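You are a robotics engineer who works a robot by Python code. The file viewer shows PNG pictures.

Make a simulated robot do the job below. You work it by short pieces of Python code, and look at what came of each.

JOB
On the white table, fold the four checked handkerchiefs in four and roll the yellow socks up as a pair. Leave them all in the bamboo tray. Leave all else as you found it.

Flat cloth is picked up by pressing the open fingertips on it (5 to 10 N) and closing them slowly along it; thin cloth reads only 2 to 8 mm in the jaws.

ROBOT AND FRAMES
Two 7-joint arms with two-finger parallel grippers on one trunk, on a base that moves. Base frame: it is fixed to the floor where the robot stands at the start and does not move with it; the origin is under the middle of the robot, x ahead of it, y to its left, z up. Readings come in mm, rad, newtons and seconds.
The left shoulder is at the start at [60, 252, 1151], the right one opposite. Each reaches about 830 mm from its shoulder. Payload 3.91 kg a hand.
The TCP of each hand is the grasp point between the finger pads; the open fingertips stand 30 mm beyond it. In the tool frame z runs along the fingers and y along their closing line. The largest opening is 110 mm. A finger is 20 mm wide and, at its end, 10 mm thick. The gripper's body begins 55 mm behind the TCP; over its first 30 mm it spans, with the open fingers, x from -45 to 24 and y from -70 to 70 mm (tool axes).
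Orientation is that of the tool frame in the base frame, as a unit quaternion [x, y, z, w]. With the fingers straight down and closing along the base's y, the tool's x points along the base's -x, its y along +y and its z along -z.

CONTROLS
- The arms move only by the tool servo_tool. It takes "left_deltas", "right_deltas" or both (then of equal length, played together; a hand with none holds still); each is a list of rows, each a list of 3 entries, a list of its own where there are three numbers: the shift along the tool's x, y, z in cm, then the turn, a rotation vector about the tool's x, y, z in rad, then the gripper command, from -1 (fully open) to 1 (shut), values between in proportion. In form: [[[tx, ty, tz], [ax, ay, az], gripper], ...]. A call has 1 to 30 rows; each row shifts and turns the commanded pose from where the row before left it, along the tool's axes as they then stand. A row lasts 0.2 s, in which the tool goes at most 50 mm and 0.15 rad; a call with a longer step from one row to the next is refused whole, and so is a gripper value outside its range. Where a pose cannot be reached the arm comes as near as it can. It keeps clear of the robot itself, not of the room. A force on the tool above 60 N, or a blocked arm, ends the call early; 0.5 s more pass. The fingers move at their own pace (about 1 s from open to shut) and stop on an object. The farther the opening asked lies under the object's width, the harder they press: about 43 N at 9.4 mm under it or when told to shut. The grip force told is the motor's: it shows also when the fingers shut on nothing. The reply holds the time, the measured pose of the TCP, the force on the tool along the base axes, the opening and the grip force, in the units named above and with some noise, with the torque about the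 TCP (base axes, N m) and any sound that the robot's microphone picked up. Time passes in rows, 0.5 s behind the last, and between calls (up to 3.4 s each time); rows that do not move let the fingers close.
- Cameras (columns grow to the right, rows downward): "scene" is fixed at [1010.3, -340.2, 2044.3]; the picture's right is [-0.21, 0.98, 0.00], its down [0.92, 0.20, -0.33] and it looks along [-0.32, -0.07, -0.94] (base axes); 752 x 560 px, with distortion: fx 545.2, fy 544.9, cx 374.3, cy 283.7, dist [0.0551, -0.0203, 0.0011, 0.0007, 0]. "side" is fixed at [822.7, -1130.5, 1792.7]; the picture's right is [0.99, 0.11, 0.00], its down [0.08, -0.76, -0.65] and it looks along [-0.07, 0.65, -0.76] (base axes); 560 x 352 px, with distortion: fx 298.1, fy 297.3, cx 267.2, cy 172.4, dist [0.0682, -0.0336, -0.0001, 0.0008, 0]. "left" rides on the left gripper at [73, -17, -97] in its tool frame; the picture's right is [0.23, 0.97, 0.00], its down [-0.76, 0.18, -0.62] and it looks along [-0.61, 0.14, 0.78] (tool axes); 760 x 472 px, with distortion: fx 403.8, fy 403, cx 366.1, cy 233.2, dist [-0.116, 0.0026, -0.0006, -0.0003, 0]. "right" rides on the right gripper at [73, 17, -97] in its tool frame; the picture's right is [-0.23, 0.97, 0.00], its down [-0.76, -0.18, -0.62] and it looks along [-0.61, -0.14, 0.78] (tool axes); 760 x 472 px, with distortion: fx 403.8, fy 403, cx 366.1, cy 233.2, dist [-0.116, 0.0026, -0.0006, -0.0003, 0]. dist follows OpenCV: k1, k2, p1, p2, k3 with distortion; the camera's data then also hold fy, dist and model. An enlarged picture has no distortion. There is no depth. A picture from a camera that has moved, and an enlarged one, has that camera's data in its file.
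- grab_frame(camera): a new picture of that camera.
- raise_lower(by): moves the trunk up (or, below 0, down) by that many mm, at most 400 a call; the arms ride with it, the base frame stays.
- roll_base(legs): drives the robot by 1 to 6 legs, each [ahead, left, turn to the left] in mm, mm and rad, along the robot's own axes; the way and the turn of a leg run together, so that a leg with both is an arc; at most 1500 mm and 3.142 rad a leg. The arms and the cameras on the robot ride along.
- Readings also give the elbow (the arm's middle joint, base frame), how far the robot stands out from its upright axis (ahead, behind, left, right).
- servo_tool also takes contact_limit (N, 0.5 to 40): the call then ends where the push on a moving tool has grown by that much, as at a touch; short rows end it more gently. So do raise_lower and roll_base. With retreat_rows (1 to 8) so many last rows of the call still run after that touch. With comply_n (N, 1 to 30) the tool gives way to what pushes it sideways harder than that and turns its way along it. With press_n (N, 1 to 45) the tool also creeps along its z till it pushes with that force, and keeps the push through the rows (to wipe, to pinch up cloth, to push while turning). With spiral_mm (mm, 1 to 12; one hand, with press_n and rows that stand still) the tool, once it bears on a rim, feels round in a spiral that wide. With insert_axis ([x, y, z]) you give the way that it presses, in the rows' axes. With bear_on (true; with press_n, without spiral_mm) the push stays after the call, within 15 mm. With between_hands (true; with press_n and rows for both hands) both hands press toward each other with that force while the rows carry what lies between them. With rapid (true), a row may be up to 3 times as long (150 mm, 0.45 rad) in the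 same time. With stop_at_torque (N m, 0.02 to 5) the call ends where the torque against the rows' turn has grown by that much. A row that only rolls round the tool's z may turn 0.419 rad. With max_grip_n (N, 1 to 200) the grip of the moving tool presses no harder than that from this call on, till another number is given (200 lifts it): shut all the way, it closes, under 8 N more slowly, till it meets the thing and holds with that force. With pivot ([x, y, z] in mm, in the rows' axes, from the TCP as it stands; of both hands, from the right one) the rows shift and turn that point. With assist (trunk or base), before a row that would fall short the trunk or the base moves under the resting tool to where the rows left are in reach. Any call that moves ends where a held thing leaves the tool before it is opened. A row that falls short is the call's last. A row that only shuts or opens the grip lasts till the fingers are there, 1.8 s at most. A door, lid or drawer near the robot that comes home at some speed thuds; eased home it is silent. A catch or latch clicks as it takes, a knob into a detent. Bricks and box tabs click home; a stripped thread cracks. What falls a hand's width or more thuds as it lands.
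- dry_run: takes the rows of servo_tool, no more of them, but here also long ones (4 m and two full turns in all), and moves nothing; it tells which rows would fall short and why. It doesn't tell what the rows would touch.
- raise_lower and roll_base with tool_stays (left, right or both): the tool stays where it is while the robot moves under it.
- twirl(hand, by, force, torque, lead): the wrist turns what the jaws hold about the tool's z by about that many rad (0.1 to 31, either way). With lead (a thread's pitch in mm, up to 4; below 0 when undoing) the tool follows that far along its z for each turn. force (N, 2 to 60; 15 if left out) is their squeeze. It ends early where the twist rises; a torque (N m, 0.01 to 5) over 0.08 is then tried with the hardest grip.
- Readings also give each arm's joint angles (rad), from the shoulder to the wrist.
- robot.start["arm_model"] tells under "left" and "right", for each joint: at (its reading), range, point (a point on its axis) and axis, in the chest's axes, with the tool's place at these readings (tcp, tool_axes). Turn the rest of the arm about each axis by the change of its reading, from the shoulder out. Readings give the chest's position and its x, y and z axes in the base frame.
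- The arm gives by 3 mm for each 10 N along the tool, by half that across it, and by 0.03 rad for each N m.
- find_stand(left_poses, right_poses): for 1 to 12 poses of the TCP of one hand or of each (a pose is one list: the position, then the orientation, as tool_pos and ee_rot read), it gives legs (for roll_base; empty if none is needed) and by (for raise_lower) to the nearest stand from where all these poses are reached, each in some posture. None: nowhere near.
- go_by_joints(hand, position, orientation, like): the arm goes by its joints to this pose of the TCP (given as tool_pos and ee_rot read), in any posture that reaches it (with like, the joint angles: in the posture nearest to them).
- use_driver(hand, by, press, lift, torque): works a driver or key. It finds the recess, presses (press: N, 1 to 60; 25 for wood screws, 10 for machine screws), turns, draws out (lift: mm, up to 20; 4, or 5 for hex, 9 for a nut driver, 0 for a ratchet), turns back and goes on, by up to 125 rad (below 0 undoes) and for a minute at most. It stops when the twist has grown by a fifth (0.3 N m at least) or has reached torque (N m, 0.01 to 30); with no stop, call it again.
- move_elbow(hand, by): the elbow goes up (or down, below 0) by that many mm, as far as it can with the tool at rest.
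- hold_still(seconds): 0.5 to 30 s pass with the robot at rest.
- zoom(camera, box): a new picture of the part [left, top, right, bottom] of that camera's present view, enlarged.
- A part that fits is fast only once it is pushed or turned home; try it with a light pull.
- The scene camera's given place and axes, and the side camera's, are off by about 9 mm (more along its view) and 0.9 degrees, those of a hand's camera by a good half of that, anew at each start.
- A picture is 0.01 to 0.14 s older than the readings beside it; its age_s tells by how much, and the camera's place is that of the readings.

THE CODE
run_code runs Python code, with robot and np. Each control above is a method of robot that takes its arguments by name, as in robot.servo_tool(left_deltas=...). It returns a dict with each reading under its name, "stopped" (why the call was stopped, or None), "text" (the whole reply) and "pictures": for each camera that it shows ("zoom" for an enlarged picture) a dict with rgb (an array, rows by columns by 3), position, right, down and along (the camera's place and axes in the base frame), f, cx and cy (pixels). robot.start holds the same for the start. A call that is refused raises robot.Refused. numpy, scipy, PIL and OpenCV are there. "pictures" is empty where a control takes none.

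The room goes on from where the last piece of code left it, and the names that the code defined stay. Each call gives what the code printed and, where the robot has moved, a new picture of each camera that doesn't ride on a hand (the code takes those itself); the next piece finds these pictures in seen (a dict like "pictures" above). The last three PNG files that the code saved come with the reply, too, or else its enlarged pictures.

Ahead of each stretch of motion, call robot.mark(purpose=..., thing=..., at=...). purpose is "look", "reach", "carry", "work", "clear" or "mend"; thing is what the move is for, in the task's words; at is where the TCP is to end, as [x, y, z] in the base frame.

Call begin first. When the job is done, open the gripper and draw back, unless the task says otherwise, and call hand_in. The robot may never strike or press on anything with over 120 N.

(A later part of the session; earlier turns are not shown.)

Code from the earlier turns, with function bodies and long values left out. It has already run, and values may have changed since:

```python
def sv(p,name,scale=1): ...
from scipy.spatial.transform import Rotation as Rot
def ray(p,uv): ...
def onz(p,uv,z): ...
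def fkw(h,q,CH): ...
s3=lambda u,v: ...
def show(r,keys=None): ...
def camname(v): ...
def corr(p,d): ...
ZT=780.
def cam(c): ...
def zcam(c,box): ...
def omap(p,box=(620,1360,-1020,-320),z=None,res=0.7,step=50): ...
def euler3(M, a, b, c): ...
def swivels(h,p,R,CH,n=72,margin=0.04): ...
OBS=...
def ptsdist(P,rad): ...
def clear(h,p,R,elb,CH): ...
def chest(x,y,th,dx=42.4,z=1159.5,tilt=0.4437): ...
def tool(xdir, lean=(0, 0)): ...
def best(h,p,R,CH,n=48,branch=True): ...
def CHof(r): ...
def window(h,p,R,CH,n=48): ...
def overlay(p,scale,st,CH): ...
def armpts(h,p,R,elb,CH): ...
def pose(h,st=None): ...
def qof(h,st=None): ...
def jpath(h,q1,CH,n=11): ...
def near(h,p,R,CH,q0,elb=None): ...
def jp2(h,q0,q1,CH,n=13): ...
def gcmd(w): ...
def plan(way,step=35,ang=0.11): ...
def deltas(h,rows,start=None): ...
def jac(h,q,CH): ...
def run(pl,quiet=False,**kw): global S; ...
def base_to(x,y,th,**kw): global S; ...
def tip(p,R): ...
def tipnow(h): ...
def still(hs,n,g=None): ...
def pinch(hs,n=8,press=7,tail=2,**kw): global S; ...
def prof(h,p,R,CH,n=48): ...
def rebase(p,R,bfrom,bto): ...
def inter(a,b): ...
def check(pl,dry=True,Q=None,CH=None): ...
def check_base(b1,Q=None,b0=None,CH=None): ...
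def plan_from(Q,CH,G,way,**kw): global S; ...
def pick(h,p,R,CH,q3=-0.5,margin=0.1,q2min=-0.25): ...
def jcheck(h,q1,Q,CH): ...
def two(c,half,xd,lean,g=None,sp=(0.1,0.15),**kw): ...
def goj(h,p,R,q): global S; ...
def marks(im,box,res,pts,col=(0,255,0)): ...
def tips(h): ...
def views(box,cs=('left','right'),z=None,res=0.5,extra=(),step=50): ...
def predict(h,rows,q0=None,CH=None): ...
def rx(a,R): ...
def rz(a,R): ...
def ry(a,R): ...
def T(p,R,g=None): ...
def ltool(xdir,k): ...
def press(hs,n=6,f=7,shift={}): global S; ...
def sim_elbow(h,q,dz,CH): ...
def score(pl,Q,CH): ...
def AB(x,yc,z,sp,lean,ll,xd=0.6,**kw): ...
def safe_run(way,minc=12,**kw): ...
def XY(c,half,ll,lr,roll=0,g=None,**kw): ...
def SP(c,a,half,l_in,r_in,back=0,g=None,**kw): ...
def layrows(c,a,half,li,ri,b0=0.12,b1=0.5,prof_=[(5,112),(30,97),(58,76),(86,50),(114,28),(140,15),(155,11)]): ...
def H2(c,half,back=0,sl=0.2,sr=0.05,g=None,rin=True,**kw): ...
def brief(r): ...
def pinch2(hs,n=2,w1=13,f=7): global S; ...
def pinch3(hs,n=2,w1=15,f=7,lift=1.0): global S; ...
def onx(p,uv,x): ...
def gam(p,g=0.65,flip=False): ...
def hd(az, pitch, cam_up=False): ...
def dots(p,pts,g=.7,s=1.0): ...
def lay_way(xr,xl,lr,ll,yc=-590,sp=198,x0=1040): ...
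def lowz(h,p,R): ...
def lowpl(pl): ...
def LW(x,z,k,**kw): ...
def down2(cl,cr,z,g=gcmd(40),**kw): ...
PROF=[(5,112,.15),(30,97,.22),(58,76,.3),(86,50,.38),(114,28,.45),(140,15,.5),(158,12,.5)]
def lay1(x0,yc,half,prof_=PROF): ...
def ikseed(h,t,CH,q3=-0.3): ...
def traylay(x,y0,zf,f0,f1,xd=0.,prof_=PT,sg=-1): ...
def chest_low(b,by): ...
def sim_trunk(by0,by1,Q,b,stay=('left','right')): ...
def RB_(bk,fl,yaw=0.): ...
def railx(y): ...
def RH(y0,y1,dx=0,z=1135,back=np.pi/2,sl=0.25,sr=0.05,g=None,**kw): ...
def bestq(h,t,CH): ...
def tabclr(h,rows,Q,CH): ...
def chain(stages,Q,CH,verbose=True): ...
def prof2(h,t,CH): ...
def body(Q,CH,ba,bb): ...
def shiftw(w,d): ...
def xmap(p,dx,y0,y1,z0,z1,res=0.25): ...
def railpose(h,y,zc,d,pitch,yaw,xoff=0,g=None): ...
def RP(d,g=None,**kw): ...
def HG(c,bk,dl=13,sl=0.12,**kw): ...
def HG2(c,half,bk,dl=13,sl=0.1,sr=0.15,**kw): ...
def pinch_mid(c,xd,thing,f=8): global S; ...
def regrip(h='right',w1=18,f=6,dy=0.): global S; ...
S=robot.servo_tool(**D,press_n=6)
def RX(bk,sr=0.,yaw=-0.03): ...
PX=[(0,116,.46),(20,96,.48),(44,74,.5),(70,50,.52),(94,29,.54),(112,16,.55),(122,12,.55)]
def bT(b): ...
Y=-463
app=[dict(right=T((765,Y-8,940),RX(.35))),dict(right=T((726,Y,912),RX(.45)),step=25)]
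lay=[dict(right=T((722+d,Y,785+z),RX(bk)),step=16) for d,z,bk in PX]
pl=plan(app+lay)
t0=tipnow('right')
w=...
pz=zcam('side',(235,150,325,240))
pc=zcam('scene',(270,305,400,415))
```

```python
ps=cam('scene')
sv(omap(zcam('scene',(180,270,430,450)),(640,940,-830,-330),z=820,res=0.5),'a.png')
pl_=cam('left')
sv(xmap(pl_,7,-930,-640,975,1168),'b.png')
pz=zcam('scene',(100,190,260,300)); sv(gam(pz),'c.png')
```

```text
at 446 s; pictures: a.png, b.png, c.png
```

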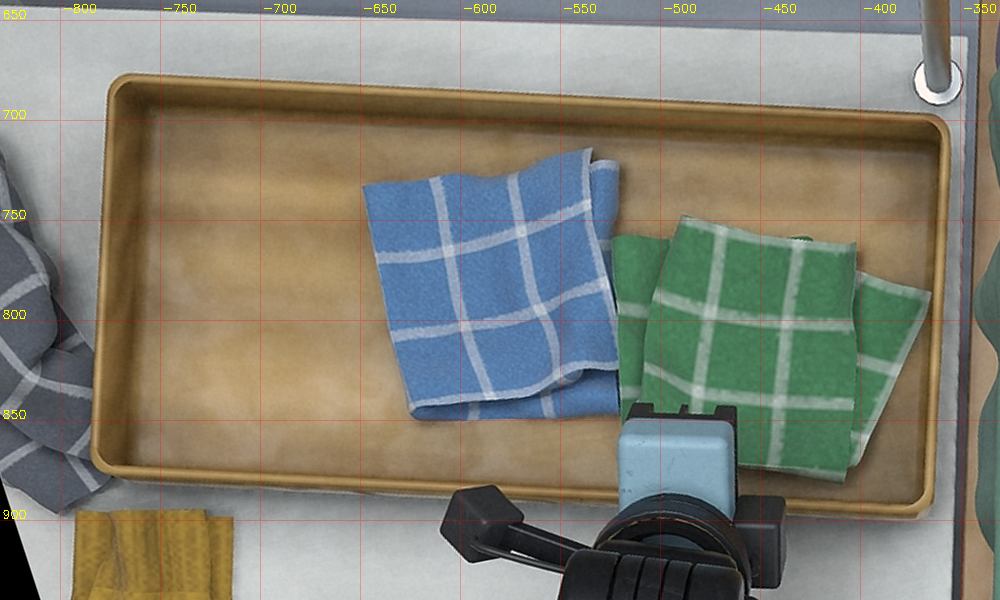

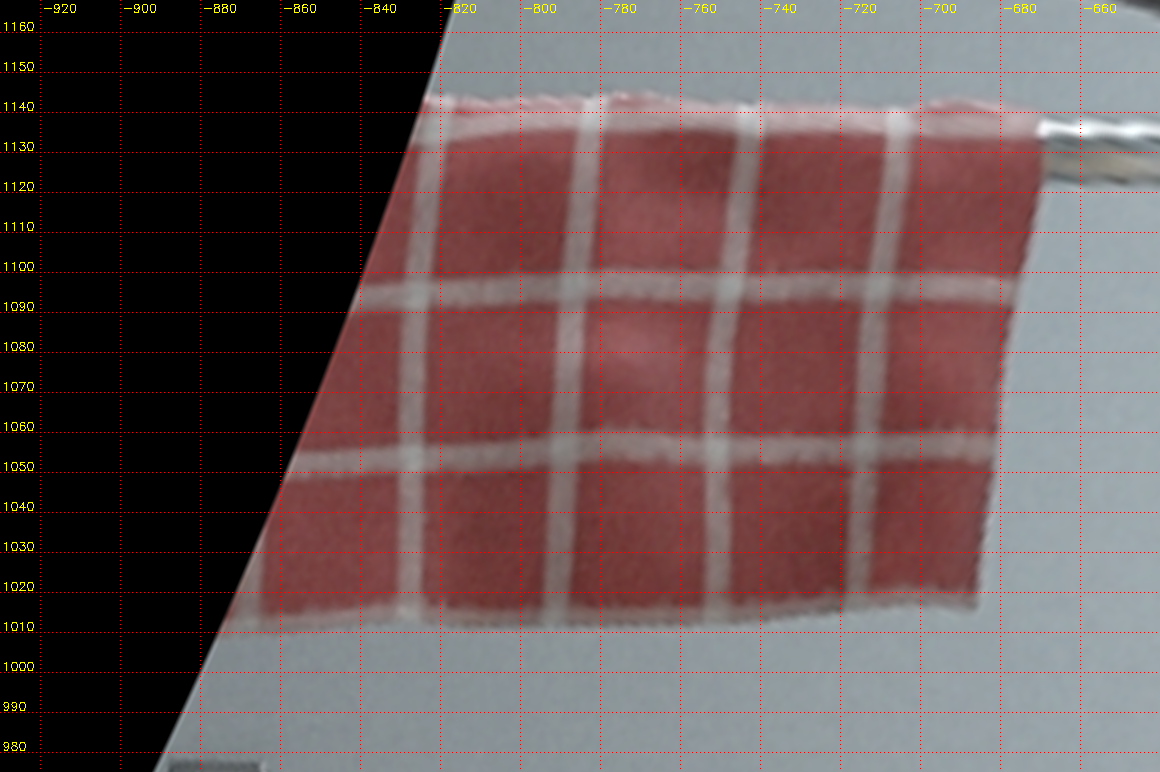

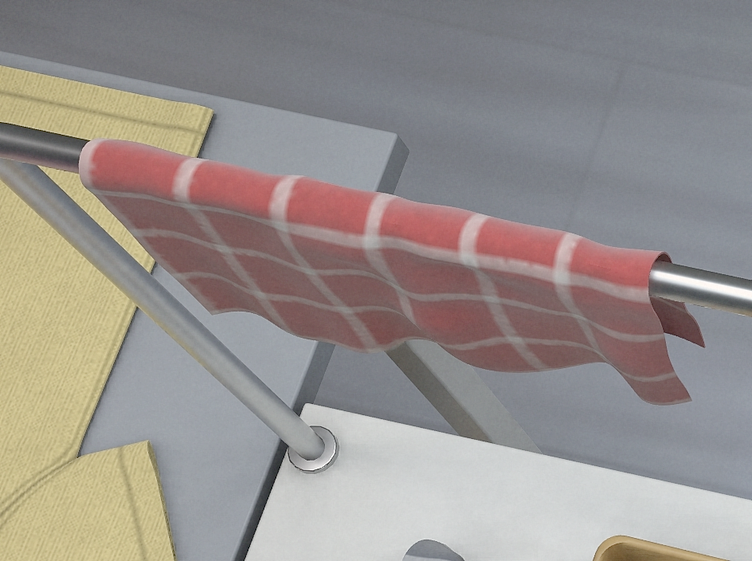

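```python
OBS_=OBS
GL=dict(y=-872,zc=1140,pitch=0.05,yaw=0.25,xoff=2.5); GRt=dict(y=-699,zc=1138.5,pitch=-0.05,yaw=0.05,xoff=0.5)
b0=S['robot x, y, heading']; Q0={h:qof(h) for h in ['left','right']}; C0=CHof(S)
for bb in [(1470,-700,3.1),(1470,-680,3.14),(1480,-720,3.1),(1470,-660,3.2)]:
    C=rebase(*C0,b0,bb); print(bb)
    for h in ['left','right']:
        print('  ',h,prof2(h,RP(6)[h],C))
bb=(1470,-700,3.1)
C=body(Q0,C0,b0,bb)
```

```text
(1470, -700, 3.1)
   left 0.4:60(1002) 0.3:60(992) 0.2:39(985) 0.1:17(980) 0.0:-4(979) -0.1:-26(980) -0.2:-47(985) -0.3:-63(992) -0.4:-46(1001) -0.6:-28(1013) -0.7:-11(1028) -0.8:2(1045) -1.0:13(1063) -1.1:21(1083) -1.3:27(1103) -1.4:30(1125) -1.6:32(1147)
   right -0.5:63(1063) -0.6:63(1068) -0.7:63(1074) -0.8:63(1081) -0.9:63(1090) -1.0:63(1100) -1.1:63(1111)
(1470, -680, 3.14)
   left 0.4:60(1009) 0.3:60(1000) 0.2:47(993) 0.1:27(988) 0.0:6(987) -0.1:-14(988) -0.2:-34(992) -0.3:-52(999) -0.4:-55(1008) -0.6:-41(1019) -0.7:-26(1033) -0.8:-12(1049) -1.0:-2(1066) -1.1:4(1085) -1.3:10(1105) -1.4:14(1125) -1.6:16(1146)
   right -0.5:51(1062) -0.6:51(1067) -0.7:51(1073) -0.8:50(1081) -0.9:48(1090) -1.0:47(1100) -1.2:46(1111)
(1480, -720, 3.1)
   left 0.5:60(1012) 0.3:52(1003) 0.2:32(995) 0.1:12(990) 0.0:-8(988) -0.1:-28(989) -0.2:-48(992) -0.3:-60(999) -0.4:-45(1007) -0.6:-28(1018) -0.7:-12(1031) -0.8:1(1047) -0.9:11(1064) -1.1:19(1082) -1.2:25(1101) -1.4:30(1122) -1.5:32(1142) -1.7:32(1163)
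   right -0.4:63(1062) -0.5:63(1066) -0.6:63(1071) -0.7:63(1077) -0.8:63(1085) -0.9:63(1094) -1.1:63(1104) -1.2:63(1115)
(1470, -660, 3.2)
   left 0.5:60(1023) 0.3:60(1014) 0.2:56(1007) 0.1:38(1003) 0.0:19(1001) -0.1:0(1001) -0.2:-17(1004) -0.3:-33(1010) -0.4:-45(1018) -0.6:-48(1028) -0.7:-40(1040) -0.8:-31(1054) -1.0:-23(1070) -1.1:-17(1087) -1.2:-11(1105) -1.4:-7(1123) -1.5:-5(1142) -1.7:-5(1162)
   right -0.4:29(1052) -0.5:29(1056) -0.6:29(1061) -0.7:29(1068) -0.8:29(1077) -1.0:28(1087) -1.1:27(1099) -1.2:25(1111)
base [1470.  -700.     3.1] {'left': '55 fore-postG tip [1112. -710.  850.]', 'right': '14 wrist-towel tip [ 870. -403.  867.]'}
at 446 s; pictures: none, as the robot has not moved
```

```python
def simseq(seq,Q=None,CH=None,b=None,verbose=True):
    Q=dict(Q or {h:qof(h) for h in ['left','right']}); CH=CH or CHof(S); b=b if b is not None else S['robot x, y, heading']
    for st in seq:
        if st[0]=='base': CH=body(Q,CH,b,st[1]); b=st[1]
        elif st[0]=='elbow':
            h=st[1]; cs=[]
            for k in range(6):
                Q[h]=sim_elbow(h,Q[h],st[2]/6,CH); p,R,P_=fkw(h,Q[h],CH); cs.append(clear(h,p,R,P_[3],CH))
            print('elbow',h,'%d %s'%min(cs),Q[h].round(2),P_[3].round())
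        else: Q,w=chain([st],Q,CH,verbose)
    return Q,CH,b
for dx in (230,270,310):
    print('--- dx',dx)
    up=[RH(-850,-690,dx=dx+40,z=1000,back=0.9),RH(-872,-740,dx=dx,z=1138)]
    Q,C,bb=simseq([('up',up)])
    print(Q['left'].round(2),fkw('left',Q['left'],C)[2][3].round()); print(prof2('left',up[-1]['left'],C))
```

```text
--- dx 230
up       | l clr -55 fore-postG tab 76 err 0 q6min -1.61 q4 2.25-2.44 end q3 -1.12 q5 -0.11 q7 -0.32 | r clr 105 fore-towel tab 45 err 0 q6min -1.79 q4 1.78-2.10 end q3 -0.74 q5 -0.72 q7 2.17 | apart 27 n 15
[ 1.48  0.76 -1.12  2.3  -0.11 -1.22 -0.32] [ 1149. -1226.  1055.]
-0.2:-16(873) -0.3:-30(876) -0.4:-42(883) -0.4:-52(894) -0.5:-55(910) -0.6:-54(930) -0.7:-62(954) -0.8:-56(982) -0.9:-50(1012) -1.1:-45(1044) -1.2:-42(1079) -1.4:-40(1114) -1.6:-39(1150)
--- dx 270
up       | l clr -47 fore-postG tab 74 err 0 q6min -1.64 q4 2.38-2.46 end q3 -1.16 q5 -0.13 q7 -0.30 | r clr 105 fore-towel tab 36 err 0 q6min -1.87 q4 1.81-2.22 end q3 -0.82 q5 -0.76 q7 2.16 | apart 27 n 15
[ 1.48  0.78 -1.16  2.43 -0.13 -1.34 -0.3 ] [ 1152. -1231.  1056.]
-0.3:9(863) -0.3:-3(865) -0.4:-13(872) -0.4:-22(883) -0.5:-27(899) -0.6:-28(920) -0.7:-32(944) -0.8:-34(972) -0.9:-35(1003) -1.1:-36(1036) -1.2:-36(1071) -1.4:-36(1108) -1.6:-36(1145)
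--- dx 310
up       | l clr -57 elbow-railG tab 71 err 28 q6min -1.69 q4 2.45-2.47 end q3 -2.46 q5 0.01 q7 0.82 | r clr 103 fore-towel tab 28 err 0 q6min -1.95 q4 1.81-2.34 end q3 -0.91 q5 -0.81 q7 2.15 | apart 27 n 16
[ 2.69  0.41 -2.46  2.47  0.01 -1.56  0.82] [ 1136. -1131.  1355.]
at 446 s; pictures: none, as the robot has not moved
```

```python
for b1 in [(1610,-745,3.08),(1620,-720,3.1),(1600,-700,3.1)]:
    b2=(1470,-700,3.1); print('=====',b1)
    def atb(w,ba,bb):
        # pose dict valid at base bb, carried back to base ba
        out={}
        for k,v in w.items():
            if k in('left','right'):
                p,R=rebase(v[0],v[1],bb,ba); out[k]=(p,R,v[2])
            else: out[k]=v
        return out
    tgt=atb(RP(-75,g=gcmd(37)),b1,b2)
    mid=H2((960,(tgt['left'][0][1]+tgt['right'][0][1])/2+25,1000),(0,110),back=0.9,sl=0.25,sr=0.05)
    Q,C,bb=simseq([('base',b1),('up',[mid,tgt])])
    print(prof2('left',tgt['left'],C), fkw('left',Q['left'],C)[2][3].round())
```

```text
===== (1610, -745, 3.08)
base [1610.   -745.      3.08] {'left': '55 fore-postG tip [1252. -747.  850.]', 'right': '44 wrist-towel tip [1016. -436.  867.]'}
up       | l clr -38 fore-postG tab 97 err 0 q6min -1.58 q4 1.70-2.43 end q3 -0.97 q5 -0.04 q7 -0.44 | r clr 64 fore-towel tab 77 err 0 q6min -1.77 q4 1.33-1.76 end q3 -0.54 q5 -0.66 q7 2.32 | apart 71 n 18
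0.3:-16(941) 0.2:-23(932) 0.1:-30(927) 0.0:-36(926) -0.1:-41(929) -0.2:-44(935) -0.3:-43(945) -0.4:-40(958) -0.5:-36(974) -0.6:-32(994) -0.7:-31(1016) -0.9:-29(1040) -1.0:-28(1066) -1.2:-27(1093) -1.4:-27(1121) -1.6:-26(1150) [ 1289. -1187.  1055.]
===== (1620, -720, 3.1)
base [1620.  -720.     3.1] {'left': '55 fore-postG tip [1262. -730.  850.]', 'right': '29 wrist-towel tip [1020. -423.  867.]'}
up       | l clr -41 fore-postG tab 118 err 0 q6min -1.57 q4 1.70-2.43 end q3 -0.96 q5 -0.04 q7 -0.45 | r clr 49 fore-towel tab 86 err 0 q6min -1.76 q4 1.33-1.74 end q3 -0.54 q5 -0.66 q7 2.32 | apart 71 n 18
0.3:-5(941) 0.2:-5(932) 0.1:-9(927) 0.0:-15(926) -0.1:-20(929) -0.2:-25(935) -0.3:-28(945) -0.4:-29(958) -0.5:-32(974) -0.6:-35(994) -0.7:-38(1016) -0.9:-40(1040) -1.0:-42(1066) -1.2:-43(1093) -1.4:-43(1121) -1.6:-43(1150) [ 1308. -1168.  1054.]
===== (1600, -700, 3.1)
base [1600.  -700.     3.1] {'left': '55 fore-postG tip [1242. -710.  850.]', 'right': '10 wrist-towel tip [1000. -403.  867.]'}
up       | l clr -52 fore-postG tab 78 err 0 q6min -1.58 q4 1.70-2.44 end q3 -0.96 q5 -0.04 q7 -0.45 | r clr 31 fore-towel tab 60 err 0 q6min -1.77 q4 1.33-1.78 end q3 -0.56 q5 -0.65 q7 2.34 | apart 71 n 18
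0.3:15(941) 0.2:7(932) 0.1:0(927) 0.0:-7(926) -0.1:-15(929) -0.2:-23(935) -0.3:-30(945) -0.4:-37(958) -0.5:-43(974) -0.6:-47(994) -0.7:-50(1016) -0.9:-52(1040) -1.0:-52(1066) -1.2:-51(1093) -1.4:-51(1121) -1.6:-51(1150) [ 1288. -1148.  1054.]
at 446 s; pictures: none, as the robot has not moved
```

```python
GL['yaw']=0.15; GRt['yaw']=0.03
b2=(1470,-700,3.1)
for b1,dy in [((1600,-750,3.07),100),((1580,-750,3.07),120),((1560,-745,3.07),130)]:
    print('=====',b1,dy)
    tgt=shiftw(atb(RP(-75,g=gcmd(37)),b1,b2),(0,dy,0))
    mid=H2((960,(tgt['left'][0][1]+tgt['right'][0][1])/2+45,1000),(0,110),back=0.9,sl=0.2,sr=0.05)
    Q,C,bb=simseq([('base',b1),('up',[mid,tgt])])
    print(prof2('left',tgt['left'],C), fkw('left',Q['left'],C)[2][3].round())
    Q,C,bb=simseq([('elbow','left',-140),('base',b2),('in',[RP(-50),RP(6)])],Q,C,bb)
```

```text
===== (1600, -750, 3.07) 100
base [1600.   -750.      3.07] {'left': '55 fore-postG tip [1242. -749.  850.]', 'right': '44 wrist-towel tip [1009. -435.  867.]'}
up       | l clr -36 fore-postG tab 74 err 0 q6min -1.60 q4 1.62-2.41 end q3 -1.14 q5 -0.23 q7 -0.30 | r clr 58 fore-towel tab 61 err 0 q6min -1.76 q4 1.54-1.83 end q3 -0.26 q5 -0.47 q7 1.92 | apart 58 n 17
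-0.1:64(938) -0.2:52(935) -0.2:41(936) -0.3:29(940) -0.4:18(948) -0.5:5(959) -0.6:-5(973) -0.7:-16(990) -0.9:-24(1010) -1.0:-31(1033) -1.1:-36(1057) -1.3:-39(1082) -1.4:-42(1109) -1.5:-43(1137) -1.7:-45(1164) [ 1227. -1106.  1062.]
elbow left -32 fore-postG [ 1.11 -0.11 -0.23  1.62 -0.21 -0.73 -1.39] [1293. -937.  936.]
base [1470.  -700.     3.1] {'left': '42 fore-postG tip [ 722. -783. 1136.]', 'right': '71 upper-railW tip [ 730. -601. 1142.]'}
in       | l clr -27 elbow-postG tab 96 err 0 q6min -0.73 q4 1.32-1.63 end q3 -0.19 q5 0.07 q7 -1.47 | r clr 63 hand-rail tab 131 err 6 q6min -0.86 q4 0.83-1.45 end q3 -0.41 q5 -0.73 q7 2.47 | apart 50 n 5
===== (1580, -750, 3.07) 120
base [1580.   -750.      3.07] {'left': '55 fore-postG tip [1222. -749.  850.]', 'right': '45 wrist-towel tip [ 989. -435.  867.]'}
up       | l clr -49 fore-postG tab 74 err 0 q6min -1.61 q4 1.59-2.40 end q3 -1.17 q5 -0.24 q7 -0.29 | r clr 57 fore-towel tab 59 err 0 q6min -1.77 q4 1.57-1.93 end q3 -0.23 q5 -0.42 q7 1.87 | apart 58 n 16
-0.2:65(939) -0.3:52(939) -0.3:37(942) -0.4:22(949) -0.5:8(959) -0.6:-5(973) -0.7:-17(989) -0.9:-28(1008) -1.0:-38(1029) -1.1:-46(1053) -1.2:-52(1078) -1.4:-56(1104) -1.5:-58(1130) -1.7:-59(1157) [ 1201. -1090.  1064.]
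elbow left -42 fore-postG [ 1.12 -0.14 -0.26  1.59 -0.27 -0.73 -1.35] [1272. -928.  940.]
base [1470.  -700.     3.1] {'left': '51 fore-postG tip [ 721. -763. 1136.]', 'right': '71 upper-railW tip [ 729. -581. 1142.]'}
in       | l clr -32 elbow-postG tab 98 err 0 q6min -0.73 q4 1.32-1.62 end q3 -0.21 q5 0.07 q7 -1.44 | r clr 63 hand-rail tab 125 err 6 q6min -0.86 q4 0.83-1.50 end q3 -0.41 q5 -0.73 q7 2.47 | apart 50 n 6
===== (1560, -745, 3.07) 130
base [1560.   -745.      3.07] {'left': '55 fore-postG tip [1202. -744.  850.]', 'right': '40 wrist-towel tip [ 969. -430.  867.]'}
up       | l clr -50 fore-postG tab 73 err 0 q6min -1.63 q4 1.58-2.41 end q3 -1.18 q5 -0.24 q7 -0.28 | r clr 53 fore-towel tab 56 err 0 q6min -1.77 q4 1.58-2.01 end q3 -0.21 q5 -0.39 q7 1.85 | apart 58 n 16
-0.2:74(941) -0.3:58(941) -0.3:43(944) -0.4:28(950) -0.5:14(960) -0.6:-2(973) -0.7:-16(989) -0.9:-29(1007) -1.0:-40(1028) -1.1:-47(1051) -1.2:-51(1075) -1.4:-52(1101) -1.5:-53(1127) -1.6:-54(1154) [ 1178. -1077.  1066.]
elbow left -45 fore-postG [ 1.13 -0.15 -0.27  1.58 -0.3  -0.72 -1.32] [1252. -918.  942.]
base [1470.  -700.     3.1] {'left': '56 fore-postG tip [ 721. -753. 1136.]', 'right': '71 upper-railW tip [ 729. -571. 1142.]'}
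in       | l clr -34 elbow-postG tab 100 err 0 q6min -0.72 q4 1.32-1.61 end q3 -0.22 q5 0.06 q7 -1.42 | r clr 63 hand-rail tab 124 err 6 q6min -0.86 q4 0.83-1.51 end q3 -0.41 q5 -0.73 q7 2.47 | apart 50 n 6
at 446 s; pictures: none, as the robot has not moved
```

```python
def jpath(h,q0,q1,CH,Qo=None,n=21):
    out=[]
    for t in np.linspace(0,1,n):
        q=q0+(q1-q0)*t; p,R,P_=fkw(h,q,CH); A=armpts(h,p,R,P_[3],CH); c=clear(h,p,R,P_[3],CH)
        pts,rad=A; m=(pts[:,0]-rad<1318)&(pts[:,1]+rad>-980); tc=(pts[m,2]-rad[m]-ZT).min() if m.any() else 999
        d=999
        if Qo is not None:
            o='right' if h=='left' else 'left'; p2,R2,P2=fkw(o,Qo,CH); d=inter(A,armpts(o,p2,R2,P2[3],CH))
        out.append((c[0],c[1],tc,d,p+30*R[:,2],P_[3]))
    i=int(np.argmin([o[0] for o in out]))
    return '%d %s @%d tab %d apart %d'%(out[i][0],out[i][1],i,min(o[2] for o in out),min(o[3] for o in out)),out
for bb in [(1470,-700,3.1),(1500,-690,3.1),(1540,-690,3.1)]:
    C=rebase(*C0,b0,bb); print(bb)
    for d in (-75,):
        t=atb(RP(d),bb,b2)['left']
        for qq,ee in swivels('left',t[0],t[1],C,48,margin=0.08):
            if qq[5]<0 and 0.1<qq[2]<0.8 and qq[1]+.38*qq[0]>.137:
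                print('  ',qq.round(2),ee.round(),jpath('left',Q0['left'],qq,C)[0])
```

```text
(1470, -700, 3.1)
   [ 1.08 -0.23  0.17  1.72  0.16 -0.79 -2.  ] [1179. -872.  933.] 16 elbow-postG @9 tab 58 apart 999
(1500, -690, 3.1)
   [ 1.08 -0.23  0.17  1.72  0.16 -0.79 -2.  ] [1209. -862.  933.] 44 fore-postG @20 tab 58 apart 999
(1540, -690, 3.1)
   [ 1.08 -0.23  0.17  1.72  0.16 -0.79 -2.  ] [1249. -862.  933.] 35 fore-postG @20 tab 58 apart 999
at 446 s; pictures: none, as the robot has not moved
```

```python
def lsol(t,C,lo=-0.1):
    so=[qq for qq,ee in swivels('left',t[0],t[1],C,120,margin=0.08) if qq[5]<0 and lo<qq[2]<0.9 and qq[1]+.38*qq[0]>.15]
    return max(so,key=lambda q:q[2]) if so else None
for yl in (0.15,):
  GL['yaw']=yl
  for bb in [(1480,-690,3.1),(1490,-680,3.1),(1490,-690,3.14),(1480,-670,3.08),(1490,-670,3.05),(1500,-670,3.1),(1500,-690,3.1),(1500,-690,3.16),(1480,-660,3.03)]:
    C=rebase(*C0,b0,bb)
    ql=lsol(RP(-70)['left'],C)
    if ql is None: print(bb,'none'); continue
    s=jpath('left',Q0['left'],ql,C)[0]
    pl=plan_from({'left':ql},C,None,[dict(left=RP(6)['left'])]); o=predict('left',pl['left'],ql,C)
    print(bb,'L',s,'| in %d %s err %d'%(*min(k[2] for k in o),max(k[3] for k in o)),ql.round(2),'\n      R',prof2('right',RP(6)['right'],C))
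```

```text
(1480, -690, 3.1) L 24 elbow-postG @9 tab 59 apart 999 | in 60 fore-postG err 0 [ 1.14 -0.27  0.26  1.66  0.2  -0.78 -2.12] 
      R -0.5:63(1085) -0.7:63(1089) -0.8:63(1095) -0.9:63(1102) -1.0:63(1110) -1.1:63(1118)
(1490, -680, 3.1) L 34 elbow-postG @8 tab 59 apart 999 | in 60 hand-rail err 0 [ 1.17 -0.27  0.31  1.61  0.24 -0.78 -2.18] 
      R -0.8:63(1124) -0.9:63(1128) -1.0:63(1133)
(1490, -690, 3.14) L 36 elbow-postG @10 tab 60 apart 999 | in 53 fore-postG err 0 [ 1.17 -0.27  0.23  1.56  0.2  -0.73 -2.11] 
      R -0.4:63(1081) -0.6:63(1085) -0.7:63(1090) -0.8:63(1096) -0.9:63(1104) -1.0:63(1112) -1.2:63(1121)
(1480, -670, 3.08) L -30 elbow-railG @20 tab -6 apart 999 | in -34 elbow-railG err 0 [-0.77  2.41  0.87  1.68 -0.26 -0.84  0.64] 
      R -1.0:56(1132)
(1490, -670, 3.05) L -31 hand-postG @6 tab -8 apart 999 | in -28 elbow-railG err 0 [-0.78  2.37  0.89  1.67 -0.26 -0.83  0.61] 
      R 
(1500, -670, 3.1) L 44 elbow-postG @8 tab 60 apart 999 | in 60 hand-rail err 0 [ 1.22 -0.31  0.41  1.56  0.27 -0.78 -2.3 ] 
      R 
(1500, -690, 3.1) L 37 elbow-postG @9 tab 60 apart 999 | in 60 fore-postG err 0 [ 1.2  -0.29  0.32  1.56  0.22 -0.75 -2.19] 
      R -0.9:63(1142)
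(1500, -690, 3.16) L 35 fore-postG @15 tab 62 apart 999 | in 50 fore-postG err 0 [ 1.21 -0.29  0.23  1.48  0.21 -0.7  -2.14] 
      R -0.3:63(1087) -0.4:63(1089) -0.6:63(1093) -0.7:63(1097) -0.8:63(1103) -0.9:63(1110) -1.0:63(1117)
(1480, -660, 3.03) L -31 hand-postG @7 tab -3 apart 999 | in -29 elbow-railG err 0 [-0.76  2.3   0.87  1.74 -0.28 -0.84  0.59] 
      R
at 446 s; pictures: none, as the robot has not moved
```

```python
def lsol(t,C,lo=-0.1):
    so=[qq for qq,ee in swivels('left',t[0],t[1],C,120,margin=0.08) if qq[5]<0 and lo<qq[2]<0.9 and qq[1]<1 and qq[1]+.38*qq[0]>.15]
    return max(so,key=lambda q:q[2]) if so else None
b2=(1490,-688,3.14)
tr=atb(RP(-95,g=gcmd(37)),b0,b2)['right']; print(tr[0]+30*tr[1][:,2])
upR=[dict(right=T((860,-560,1000),RX(.95,0.0))),dict(right=tr)]
Q,C,bb=simseq([('upR',upR),('base',b2)])
ql=lsol(RP(-75)['left'],C); s,o=jpath('left',Q['left'],ql,C,Q['right']); print(s,ql.round(2)); print([k[4].round() for k in o[::4]])
Q['left']=ql
Q,C,bb=simseq([('in',[RP(-50),RP(6)]),('out',[RP(-30)])],Q,C,bb)
print(Q)
Qr,Cr,br=Q,C,bb
for dy,dx in [(130,110),(100,110)]:
    print('--',dy,dx)
    pull=[shiftw(RP(-dx+30),(0,0,0)),shiftw(RP(-dx),(0,dy,0))]
    Q,C,bb=simseq([('pull',pull),('base',(1610,-755,3.045))],Qr,Cr,br)
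    print(Q)
```

```text
[ 731.82 -750.29 1143.25]
upR      | r clr 96 fore-towel tab 54 err 0 q6min -1.75 q4 1.36-2.02 end q3 -0.44 q5 -0.70 q7 2.23 | apart 89 n 13
base [1490.   -688.      3.14] {'left': '55 fore-postG tip [1133. -712.  850.]', 'right': '71 upper-railW tip [ 753. -702. 1143.]'}
38 elbow-postG @10 tab 59 apart -39 [ 1.16 -0.27  0.22  1.58  0.21 -0.74 -2.11]
[array([1133., -712.,  850.]), array([1016., -680.,  934.]), array([ 914., -690., 1029.]), array([ 831., -739., 1110.]), array([ 769., -812., 1150.]), array([ 725., -883., 1137.])]
in       | l clr 49 fore-postG tab 120 err 0 q6min -0.71 q4 1.13-1.52 end q3 0.24 q5 0.24 q7 -2.13 | r clr 63 hand-rail tab 159 err 0 q6min -0.90 q4 0.69-1.25 end q3 -0.36 q5 -0.81 q7 2.55 | apart 50 n 4
out      | l clr 58 fore-postG tab 141 err 0 q6min -0.63 q4 1.25-1.35 end q3 0.23 q5 0.22 q7 -2.12 | r clr 71 upper-railW tab 195 err 0 q6min -0.78 q4 0.86-1.00 end q3 -0.38 q5 -0.74 q7 2.38 | apart 52 n 2
{'left': array([ 1.28, -0.24,  0.23,  1.35,  0.22, -0.63, -2.12]), 'right': array([ 1.45, -0.34, -0.38,  1.  , -0.74, -0.78,  2.38])}
-- 130 110
pull     | l clr 46 fore-postG tab 94 err 38 q6min -0.86 q4 1.49-1.64 end q3 -0.18 q5 -0.23 q7 -1.53 | r clr 61 upper-towel tab 104 err 0 q6min -1.00 q4 1.15-1.70 end q3 -0.33 q5 -0.39 q7 1.99 | apart 56 n 6
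base [1610.   -755.      3.04] {'left': '91 fore-postG tip [ 876. -756. 1135.]', 'right': '61 upper-towel tip [ 902. -571. 1144.]'}
{'left': array([ 1.07, -0.27, -0.18,  1.64, -0.23, -0.71, -1.53]), 'right': array([ 1.15, -0.1 , -0.33,  1.7 , -0.39, -1.  ,  1.99])}
-- 100 110
pull     | l clr 46 fore-postG tab 102 err 41 q6min -0.89 q4 1.49-1.64 end q3 0.03 q5 -0.11 q7 -1.79 | r clr 71 upper-towel tab 109 err 0 q6min -1.00 q4 1.15-1.65 end q3 -0.36 q5 -0.47 q7 2.03 | apart 56 n 5
base [1610.   -755.      3.04] {'left': '75 fore-postG tip [ 842. -781. 1157.]', 'right': '71 upper-towel tip [ 899. -601. 1144.]'}
{'left': array([ 1.24, -0.34,  0.03,  1.54, -0.11, -0.89, -1.79]), 'right': array([ 1.16, -0.16, -0.36,  1.65, -0.47, -1.  ,  2.03])}
at 446 s; pictures: none, as the robot has not moved
```

```python
midR=[dict(right=T((850,-545,985),RX(.85,0.0),gcmd(37)))]
Q,C,bb=simseq([('midR',midR),('base',b2)])
ql=lsol(RP(-75)['left'],C); s,o=jpath('left',Q['left'],ql,C,Q['right']); print(s,ql.round(2))
Q['left']=ql
Q,C,bb=simseq([('in',[dict(right=RP(-95)['right'],left=RP(-70,g=gcmd(37))['left']),RP(-45),RP(6)]),('out',[RP(-30)])],Q,C,bb)
Qr,Cr,br=Q,C,bb
for dy,dx,b3 in [(50,55,(1610,-740,3.045)),(70,55,(1610,-755,3.045))]:
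    print('--',dy,dx)
    pull=[shiftw(RP(-dx),(0,dy,0))]
    Q,C,bb=simseq([('pull',pull),('base',b3)],Qr,Cr,br)
    print(Q)
    for dz in (60,120):
        Q2,_,_=simseq([('elbow','left',dz),('down',[H2((930,-640,1040),(0,87),back=0.9,sl=.15,sr=.05),H2((935,-572,930),(0,87),back=0.2,sl=.15,sr=.05)]),('lay',[H2((935+d,-572,ZT+z),(0,87),back=bk,sl=.15,sr=.05) for d,z,bk in PROF])],Q,C,bb)
```

```text
midR     | r clr 95 fore-towel tab 59 err 0 q6min -1.75 q4 1.77-1.93 end q3 -0.06 q5 -0.10 q7 1.56 | apart 142 n 4
base [1490.   -688.      3.14] {'left': '55 fore-postG tip [1133. -712.  850.]', 'right': '63 fore-towel tip [ 858. -490.  985.]'}
38 elbow-postG @10 tab 59 apart 106 [ 1.16 -0.27  0.22  1.58  0.21 -0.74 -2.11]
in       | l clr 46 fore-postG tab 113 err 0 q6min -0.74 q4 1.13-1.58 end q3 0.24 q5 0.24 q7 -2.13 | r clr 63 hand-rail tab 69 err 0 q6min -1.56 q4 0.69-1.91 end q3 -0.36 q5 -0.81 q7 2.55 | apart 50 n 12
out      | l clr 58 fore-postG tab 141 err 0 q6min -0.63 q4 1.25-1.35 end q3 0.23 q5 0.22 q7 -2.12 | r clr 71 upper-railW tab 195 err 0 q6min -0.78 q4 0.86-1.00 end q3 -0.38 q5 -0.74 q7 2.38 | apart 52 n 2
-- 50 55
pull     | l clr 72 fore-postG tab 136 err 14 q6min -0.68 q4 1.40-1.41 end q3 0.23 q5 0.09 q7 -2.08 | r clr 71 upper-railW tab 153 err 0 q6min -0.86 q4 1.16-1.29 end q3 -0.37 q5 -0.59 q7 2.19 | apart 55 n 2
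base [1610.   -740.      3.04] {'left': '63 fore-postG tip [ 803. -807. 1144.]', 'right': '71 upper-railW tip [ 840. -629. 1141.]'}
{'left': array([ 1.27, -0.35,  0.23,  1.4 ,  0.09, -0.68, -2.08]), 'right': array([ 1.32, -0.25, -0.37,  1.29, -0.59, -0.86,  2.19])}
elbow left 63 fore-postG [ 1.27 -0.35  0.23  1.4   0.09 -0.68 -2.08] [1282. -855.  986.]
down     | l clr 72 fore-postG tab 120 err 16 q6min -1.69 q4 0.66-1.62 end q3 -0.19 q5 0.09 q7 -1.07 | r clr 69 elbow-towel tab 121 err 0 q6min -1.81 q4 0.93-1.63 end q3 -0.12 q5 0.01 q7 1.61 | apart 53 n 14
lay      | l clr 136 elbow-postG tab 59 err 0 q6min -1.67 q4 0.55-1.64 end q3 -0.67 q5 -0.13 q7 -0.84 | r clr 69 fore-towel tab 60 err 0 q6min -1.81 q4 0.85-1.90 end q3 -0.16 q5 -0.03 q7 1.64 | apart 53 n 11
elbow left 63 fore-postG [ 1.27 -0.35  0.23  1.4   0.09 -0.68 -2.08] [1282. -855.  986.]
down     | l clr 72 fore-postG tab 120 err 16 q6min -1.69 q4 0.66-1.62 end q3 -0.19 q5 0.09 q7 -1.07 | r clr 69 elbow-towel tab 121 err 0 q6min -1.81 q4 0.93-1.63 end q3 -0.12 q5 0.01 q7 1.61 | apart 53 n 14
lay      | l clr 136 elbow-postG tab 59 err 0 q6min -1.67 q4 0.55-1.64 end q3 -0.67 q5 -0.13 q7 -0.84 | r clr 69 fore-towel tab 60 err 0 q6min -1.81 q4 0.85-1.90 end q3 -0.16 q5 -0.03 q7 1.64 | apart 53 n 11
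-- 70 55
pull     | l clr 72 fore-postG tab 138 err 15 q6min -0.65 q4 1.38-1.39 end q3 0.17 q5 0.01 q7 -1.97 | r clr 71 upper-railW tab 148 err 0 q6min -0.86 q4 1.13-1.34 end q3 -0.36 q5 -0.54 q7 2.15 | apart 54 n 3
base [1610.   -755.      3.04] {'left': '61 fore-postG tip [ 804. -801. 1144.]', 'right': '71 upper-railW tip [ 842. -624. 1141.]'}
{'left': array([ 1.27, -0.35,  0.17,  1.38,  0.01, -0.65, -1.97]), 'right': array([ 1.3 , -0.21, -0.36,  1.34, -0.54, -0.86,  2.15])}
elbow left 61 fore-postG [ 1.27 -0.35  0.17  1.38  0.01 -0.65 -1.97] [1283. -868.  986.]
down     | l clr 70 fore-postG tab 123 err 13 q6min -1.67 q4 0.55-1.59 end q3 -0.29 q5 0.19 q7 -1.02 | r clr 72 elbow-towel tab 121 err 0 q6min -1.81 q4 0.93-1.64 end q3 -0.14 q5 0.05 q7 1.60 | apart 53 n 14
lay      | l clr 125 elbow-postG tab 63 err 0 q6min -1.63 q4 0.39-1.60 end q3 -0.73 q5 -0.10 q7 -0.77 | r clr 70 fore-towel tab 61 err 0 q6min -1.81 q4 0.85-1.90 end q3 -0.15 q5 0.02 q7 1.65 | apart 53 n 11
elbow left 61 fore-postG [ 1.27 -0.35  0.17  1.38  0.01 -0.65 -1.97] [1283. -868.  986.]
down     | l clr 70 fore-postG tab 123 err 13 q6min -1.67 q4 0.55-1.59 end q3 -0.29 q5 0.19 q7 -1.02 | r clr 72 elbow-towel tab 121 err 0 q6min -1.81 q4 0.93-1.64 end q3 -0.14 q5 0.05 q7 1.60 | apart 53 n 14
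lay      | l clr 125 elbow-postG tab 63 err 0 q6min -1.63 q4 0.39-1.60 end q3 -0.73 q5 -0.10 q7 -0.77 | r clr 70 fore-towel tab 61 err 0 q6min -1.81 q4 0.85-1.90 end q3 -0.15 q5 0.02 q7 1.65 | apart 53 n 11
at 446 s; pictures: none, as the robot has not moved
```

```python
robot.mark(purpose='reach',thing='red checked handkerchief',at=[float(v) for v in RP(6)['right'][0]])
r=safe_run(midR)
r=base_to(*b2)
C=CHof(S); ql=lsol(RP(-75)['left'],C); s,o=jpath('left',qof('left'),ql,C,qof('right')); print(s,ql.round(2))
print([(int(k[0]),k[1]) for k in o])
print('R',prof2('right',RP(6)['right'],C)); print('L',prof2('left',RP(6)['left'],C))
```

```text
clear/err {'right': (95, 0)}
t 447.6 stopped: None {'stops so far': 1}
  left tip [1110.5 -782.9  850.4] F [-0.4, 0.2, -0.1] Mx_tool 0.02 w 30.0 g 0.2 elb [ 1235. -1149.   901.] q [ 0.91  0.48 -1.44  2.42 -0.25 -1.6   0.28] clr 55 fore-postG
  right tip [ 849.6 -545.9  985.2] F [0.3, -0.5, 0.2] Mx_tool -0.09 w 37.4 g 0.0 elb [1225. -556.  904.] q [ 0.97 -0.12 -0.06  1.93 -0.11 -1.64  1.57] clr 135 fore-towel
base [1486.5, -689.5, 3.139]
t 449.4 stopped: None {'stops so far': 1}
  left tip [1133.4 -712.4  850.7] F [-0.5, 0.1, -0.4] Mx_tool 0.02 w 30.0 g 0.2 elb [ 1280. -1070.   901.] q [ 0.91  0.48 -1.44  2.42 -0.25 -1.6   0.28] clr 100 fore-postG
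  right tip [ 857.8 -491.3  984.8] F [0.1, -0.5, 0.2] Mx_tool -0.07 w 37.4 g 0.0 elb [1233. -478.  904.] q [ 0.97 -0.12 -0.06  1.93 -0.1  -1.64  1.57] clr 64 fore-towel
38 elbow-postG @10 tab 60 apart 105 [ 1.16 -0.27  0.22  1.58  0.21 -0.74 -2.11]
[(99, 'fore-postG'), (88, 'fore-postG'), (79, 'fore-postG'), (70, 'fore-postG'), (62, 'fore-postG'), (56, 'fore-postG'), (51, 'fore-postG'), (46, 'elbow-postG'), (42, 'elbow-postG'), (39, 'elbow-postG'), (38, 'elbow-postG'), (39, 'elbow-postG'), (41, 'elbow-postG'), (41, 'fore-postG'), (41, 'fore-postG'), (40, 'fore-postG'), (40, 'fore-postG'), (41, 'fore-postG'), (42, 'fore-postG'), (44, 'fore-postG'), (46, 'fore-postG')]
R -0.4:63(1082) -0.6:63(1086) -0.7:63(1091) -0.8:63(1097) -0.9:63(1104) -1.0:63(1112) -1.1:63(1121)
L 0.5:60(1026) 0.4:60(1017) 0.2:58(1010) 0.1:40(1005) 0.0:21(1003) -0.1:3(1003) -0.2:-14(1006) -0.3:-31(1011) -0.4:-45(1018) -0.6:-50(1028) -0.7:-44(1040) -0.8:-33(1053) -0.9:-24(1068) -1.1:-18(1085) -1.2:-12(1102) -1.4:-8(1121) -1.5:-6(1140) -1.7:-6(1159)
at 449 s; pictures: scene, side
```

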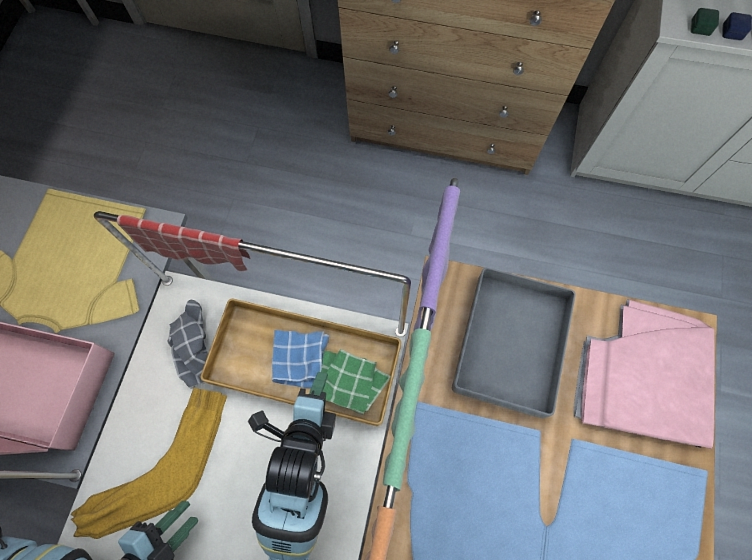

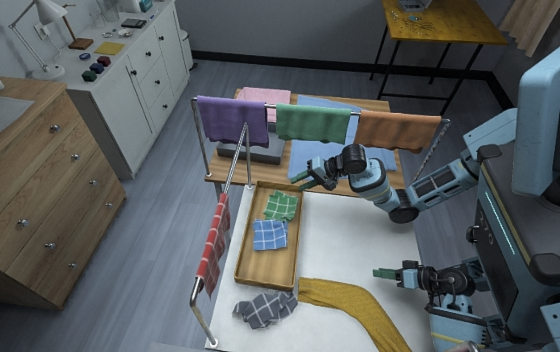

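```python
t=RP(-75)['left']
robot.mark(purpose='reach',thing='red checked handkerchief',at=[float(v) for v in RP(6)['left'][0]])
r=robot.go_by_joints(hand='left',position=[float(v) for v in t[0]],orientation=[float(v) for v in Rot.from_matrix(t[1]).as_quat()],like=[float(v) for v in ql]); S=r; brief(r); print(r['text'][:300]); print(r['chest position'])
way=[dict(right=RP(-95)['right'],left=RP(-70,g=gcmd(37))['left']),RP(-38,step=20)]
pl=plan(way); check(pl)
sv(gam(cam('left')),'a.png')
```

```text
t 453.1 stopped: None {'stops so far': 1}
  left tip [ 725.4 -882.6 1136.9] F [-0.6, 0.4, -0.1] Mx_tool -0.02 w 30.0 g 0.1 elb [1191. -875.  948.] q [ 1.15 -0.22  0.16  1.58  0.19 -0.73 -2.01] clr 38 fore-postG
  right tip [ 857.9 -491.4  984.8] F [0.4, -0.5, 0.0] Mx_tool -0.11 w 37.4 g 0.0 elb [1233. -478.  904.] q [ 0.97 -0.12 -0.06  1.93 -0.1  -1.64  1.57] clr 64 fore-towel
time_s: 453.1
left_tool_pos: [755.0, -887.1, 1135.4]
left_ee_rot: [-0.44, 0.531, 0.54, -0.483]
left_contact_force: [-0.6, 0.4, -0.1]
left_torque: [-0.01, 0.02, 0.04]
left_grip_width: 30.0
left_grip_force: 0.1
left_joint angles: [1.148, -0.216, 0.157, 1.585, 0.192, -0.733, -2.014]
left_elbow: [1191.0
[1451.6, -689.7, 1177.0]
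left 11 rows; min clear 38 fore-postG @0; max err 0; end q [ 1.25 -0.2   0.16  1.39  0.2  -0.64 -2.02] elb [1170. -881.  971.]
right 11 rows; min clear 72 upper-railW @0; max err 0; end q [ 1.42 -0.34 -0.38  1.05 -0.73 -0.8   2.35] elb [1157. -559. 1027.]
  arms apart 55 @10
dry: every row is in reach
at 453 s; pictures: scene, side, a.png
```

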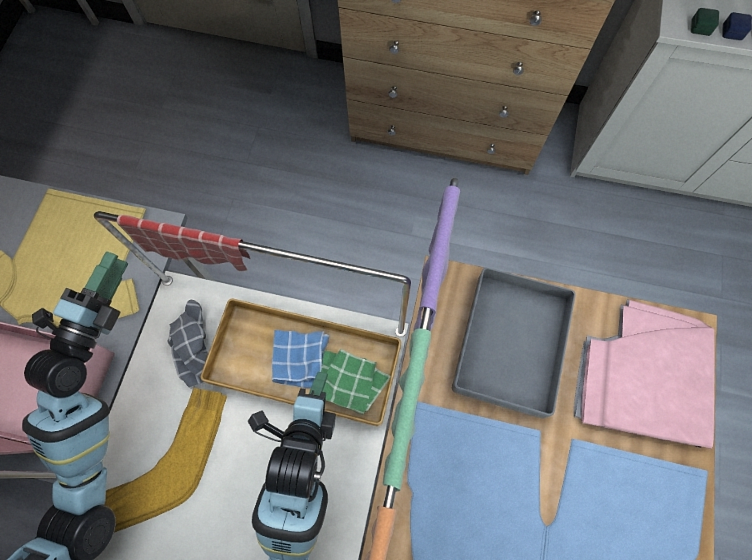

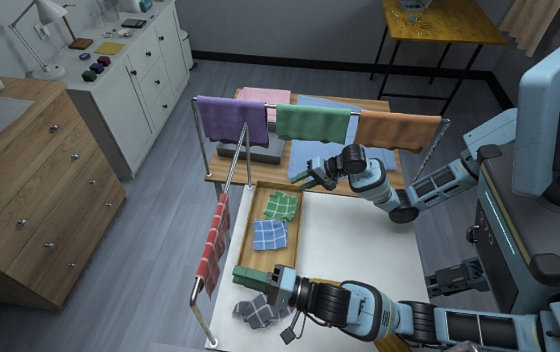

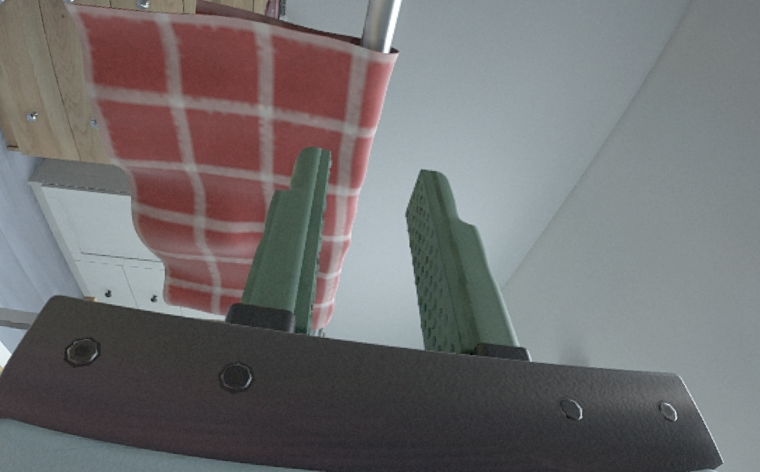

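```python
pl0=cam('left')
robot.mark(purpose='reach',thing='red checked handkerchief',at=[float(v) for v in RP(6)['right'][0]])
r=safe_run(way)
pl_=cam('left'); pr_=cam('right')
sv(np.hstack([xmap(pl0,0,-930,-830,1095,1168,res=0.2),xmap(pl_,0,-930,-830,1095,1168,res=0.2)]),'a.png')
sv(xmap(pr_,0,-780,-650,1095,1168,res=0.2),'b.png')
sv(np.vstack([gam(pl_),gam(pr_)]),'c.png')
print(pl_['position'],pr_['position'])
```

```text
clear/err {'left': (38, 0), 'right': (72, 0)}
t 456.3 stopped: None {'stops so far': 1}
  left tip [ 687.3 -877.8 1137.6] F [-0.6, 0.2, -0.1] Mx_tool -0.03 w 35.9 g 0.0 elb [1170. -889.  970.] q [ 1.24 -0.17  0.12  1.39  0.19 -0.62 -1.97] clr 43 fore-postG
  right tip [ 695.4 -699.8 1139.6] F [0.0, -0.8, 0.1] Mx_tool -0.07 w 37.4 g 0.0 elb [1142. -532. 1036.] q [ 1.47 -0.24 -0.57  1.05 -0.61 -0.88  2.48] clr 71 upper-railW
[ 797.78 -969.16 1114.88] [ 821.27 -774.24 1167.32]
at 456 s; pictures: scene, side, a.png, b.png, c.png
```

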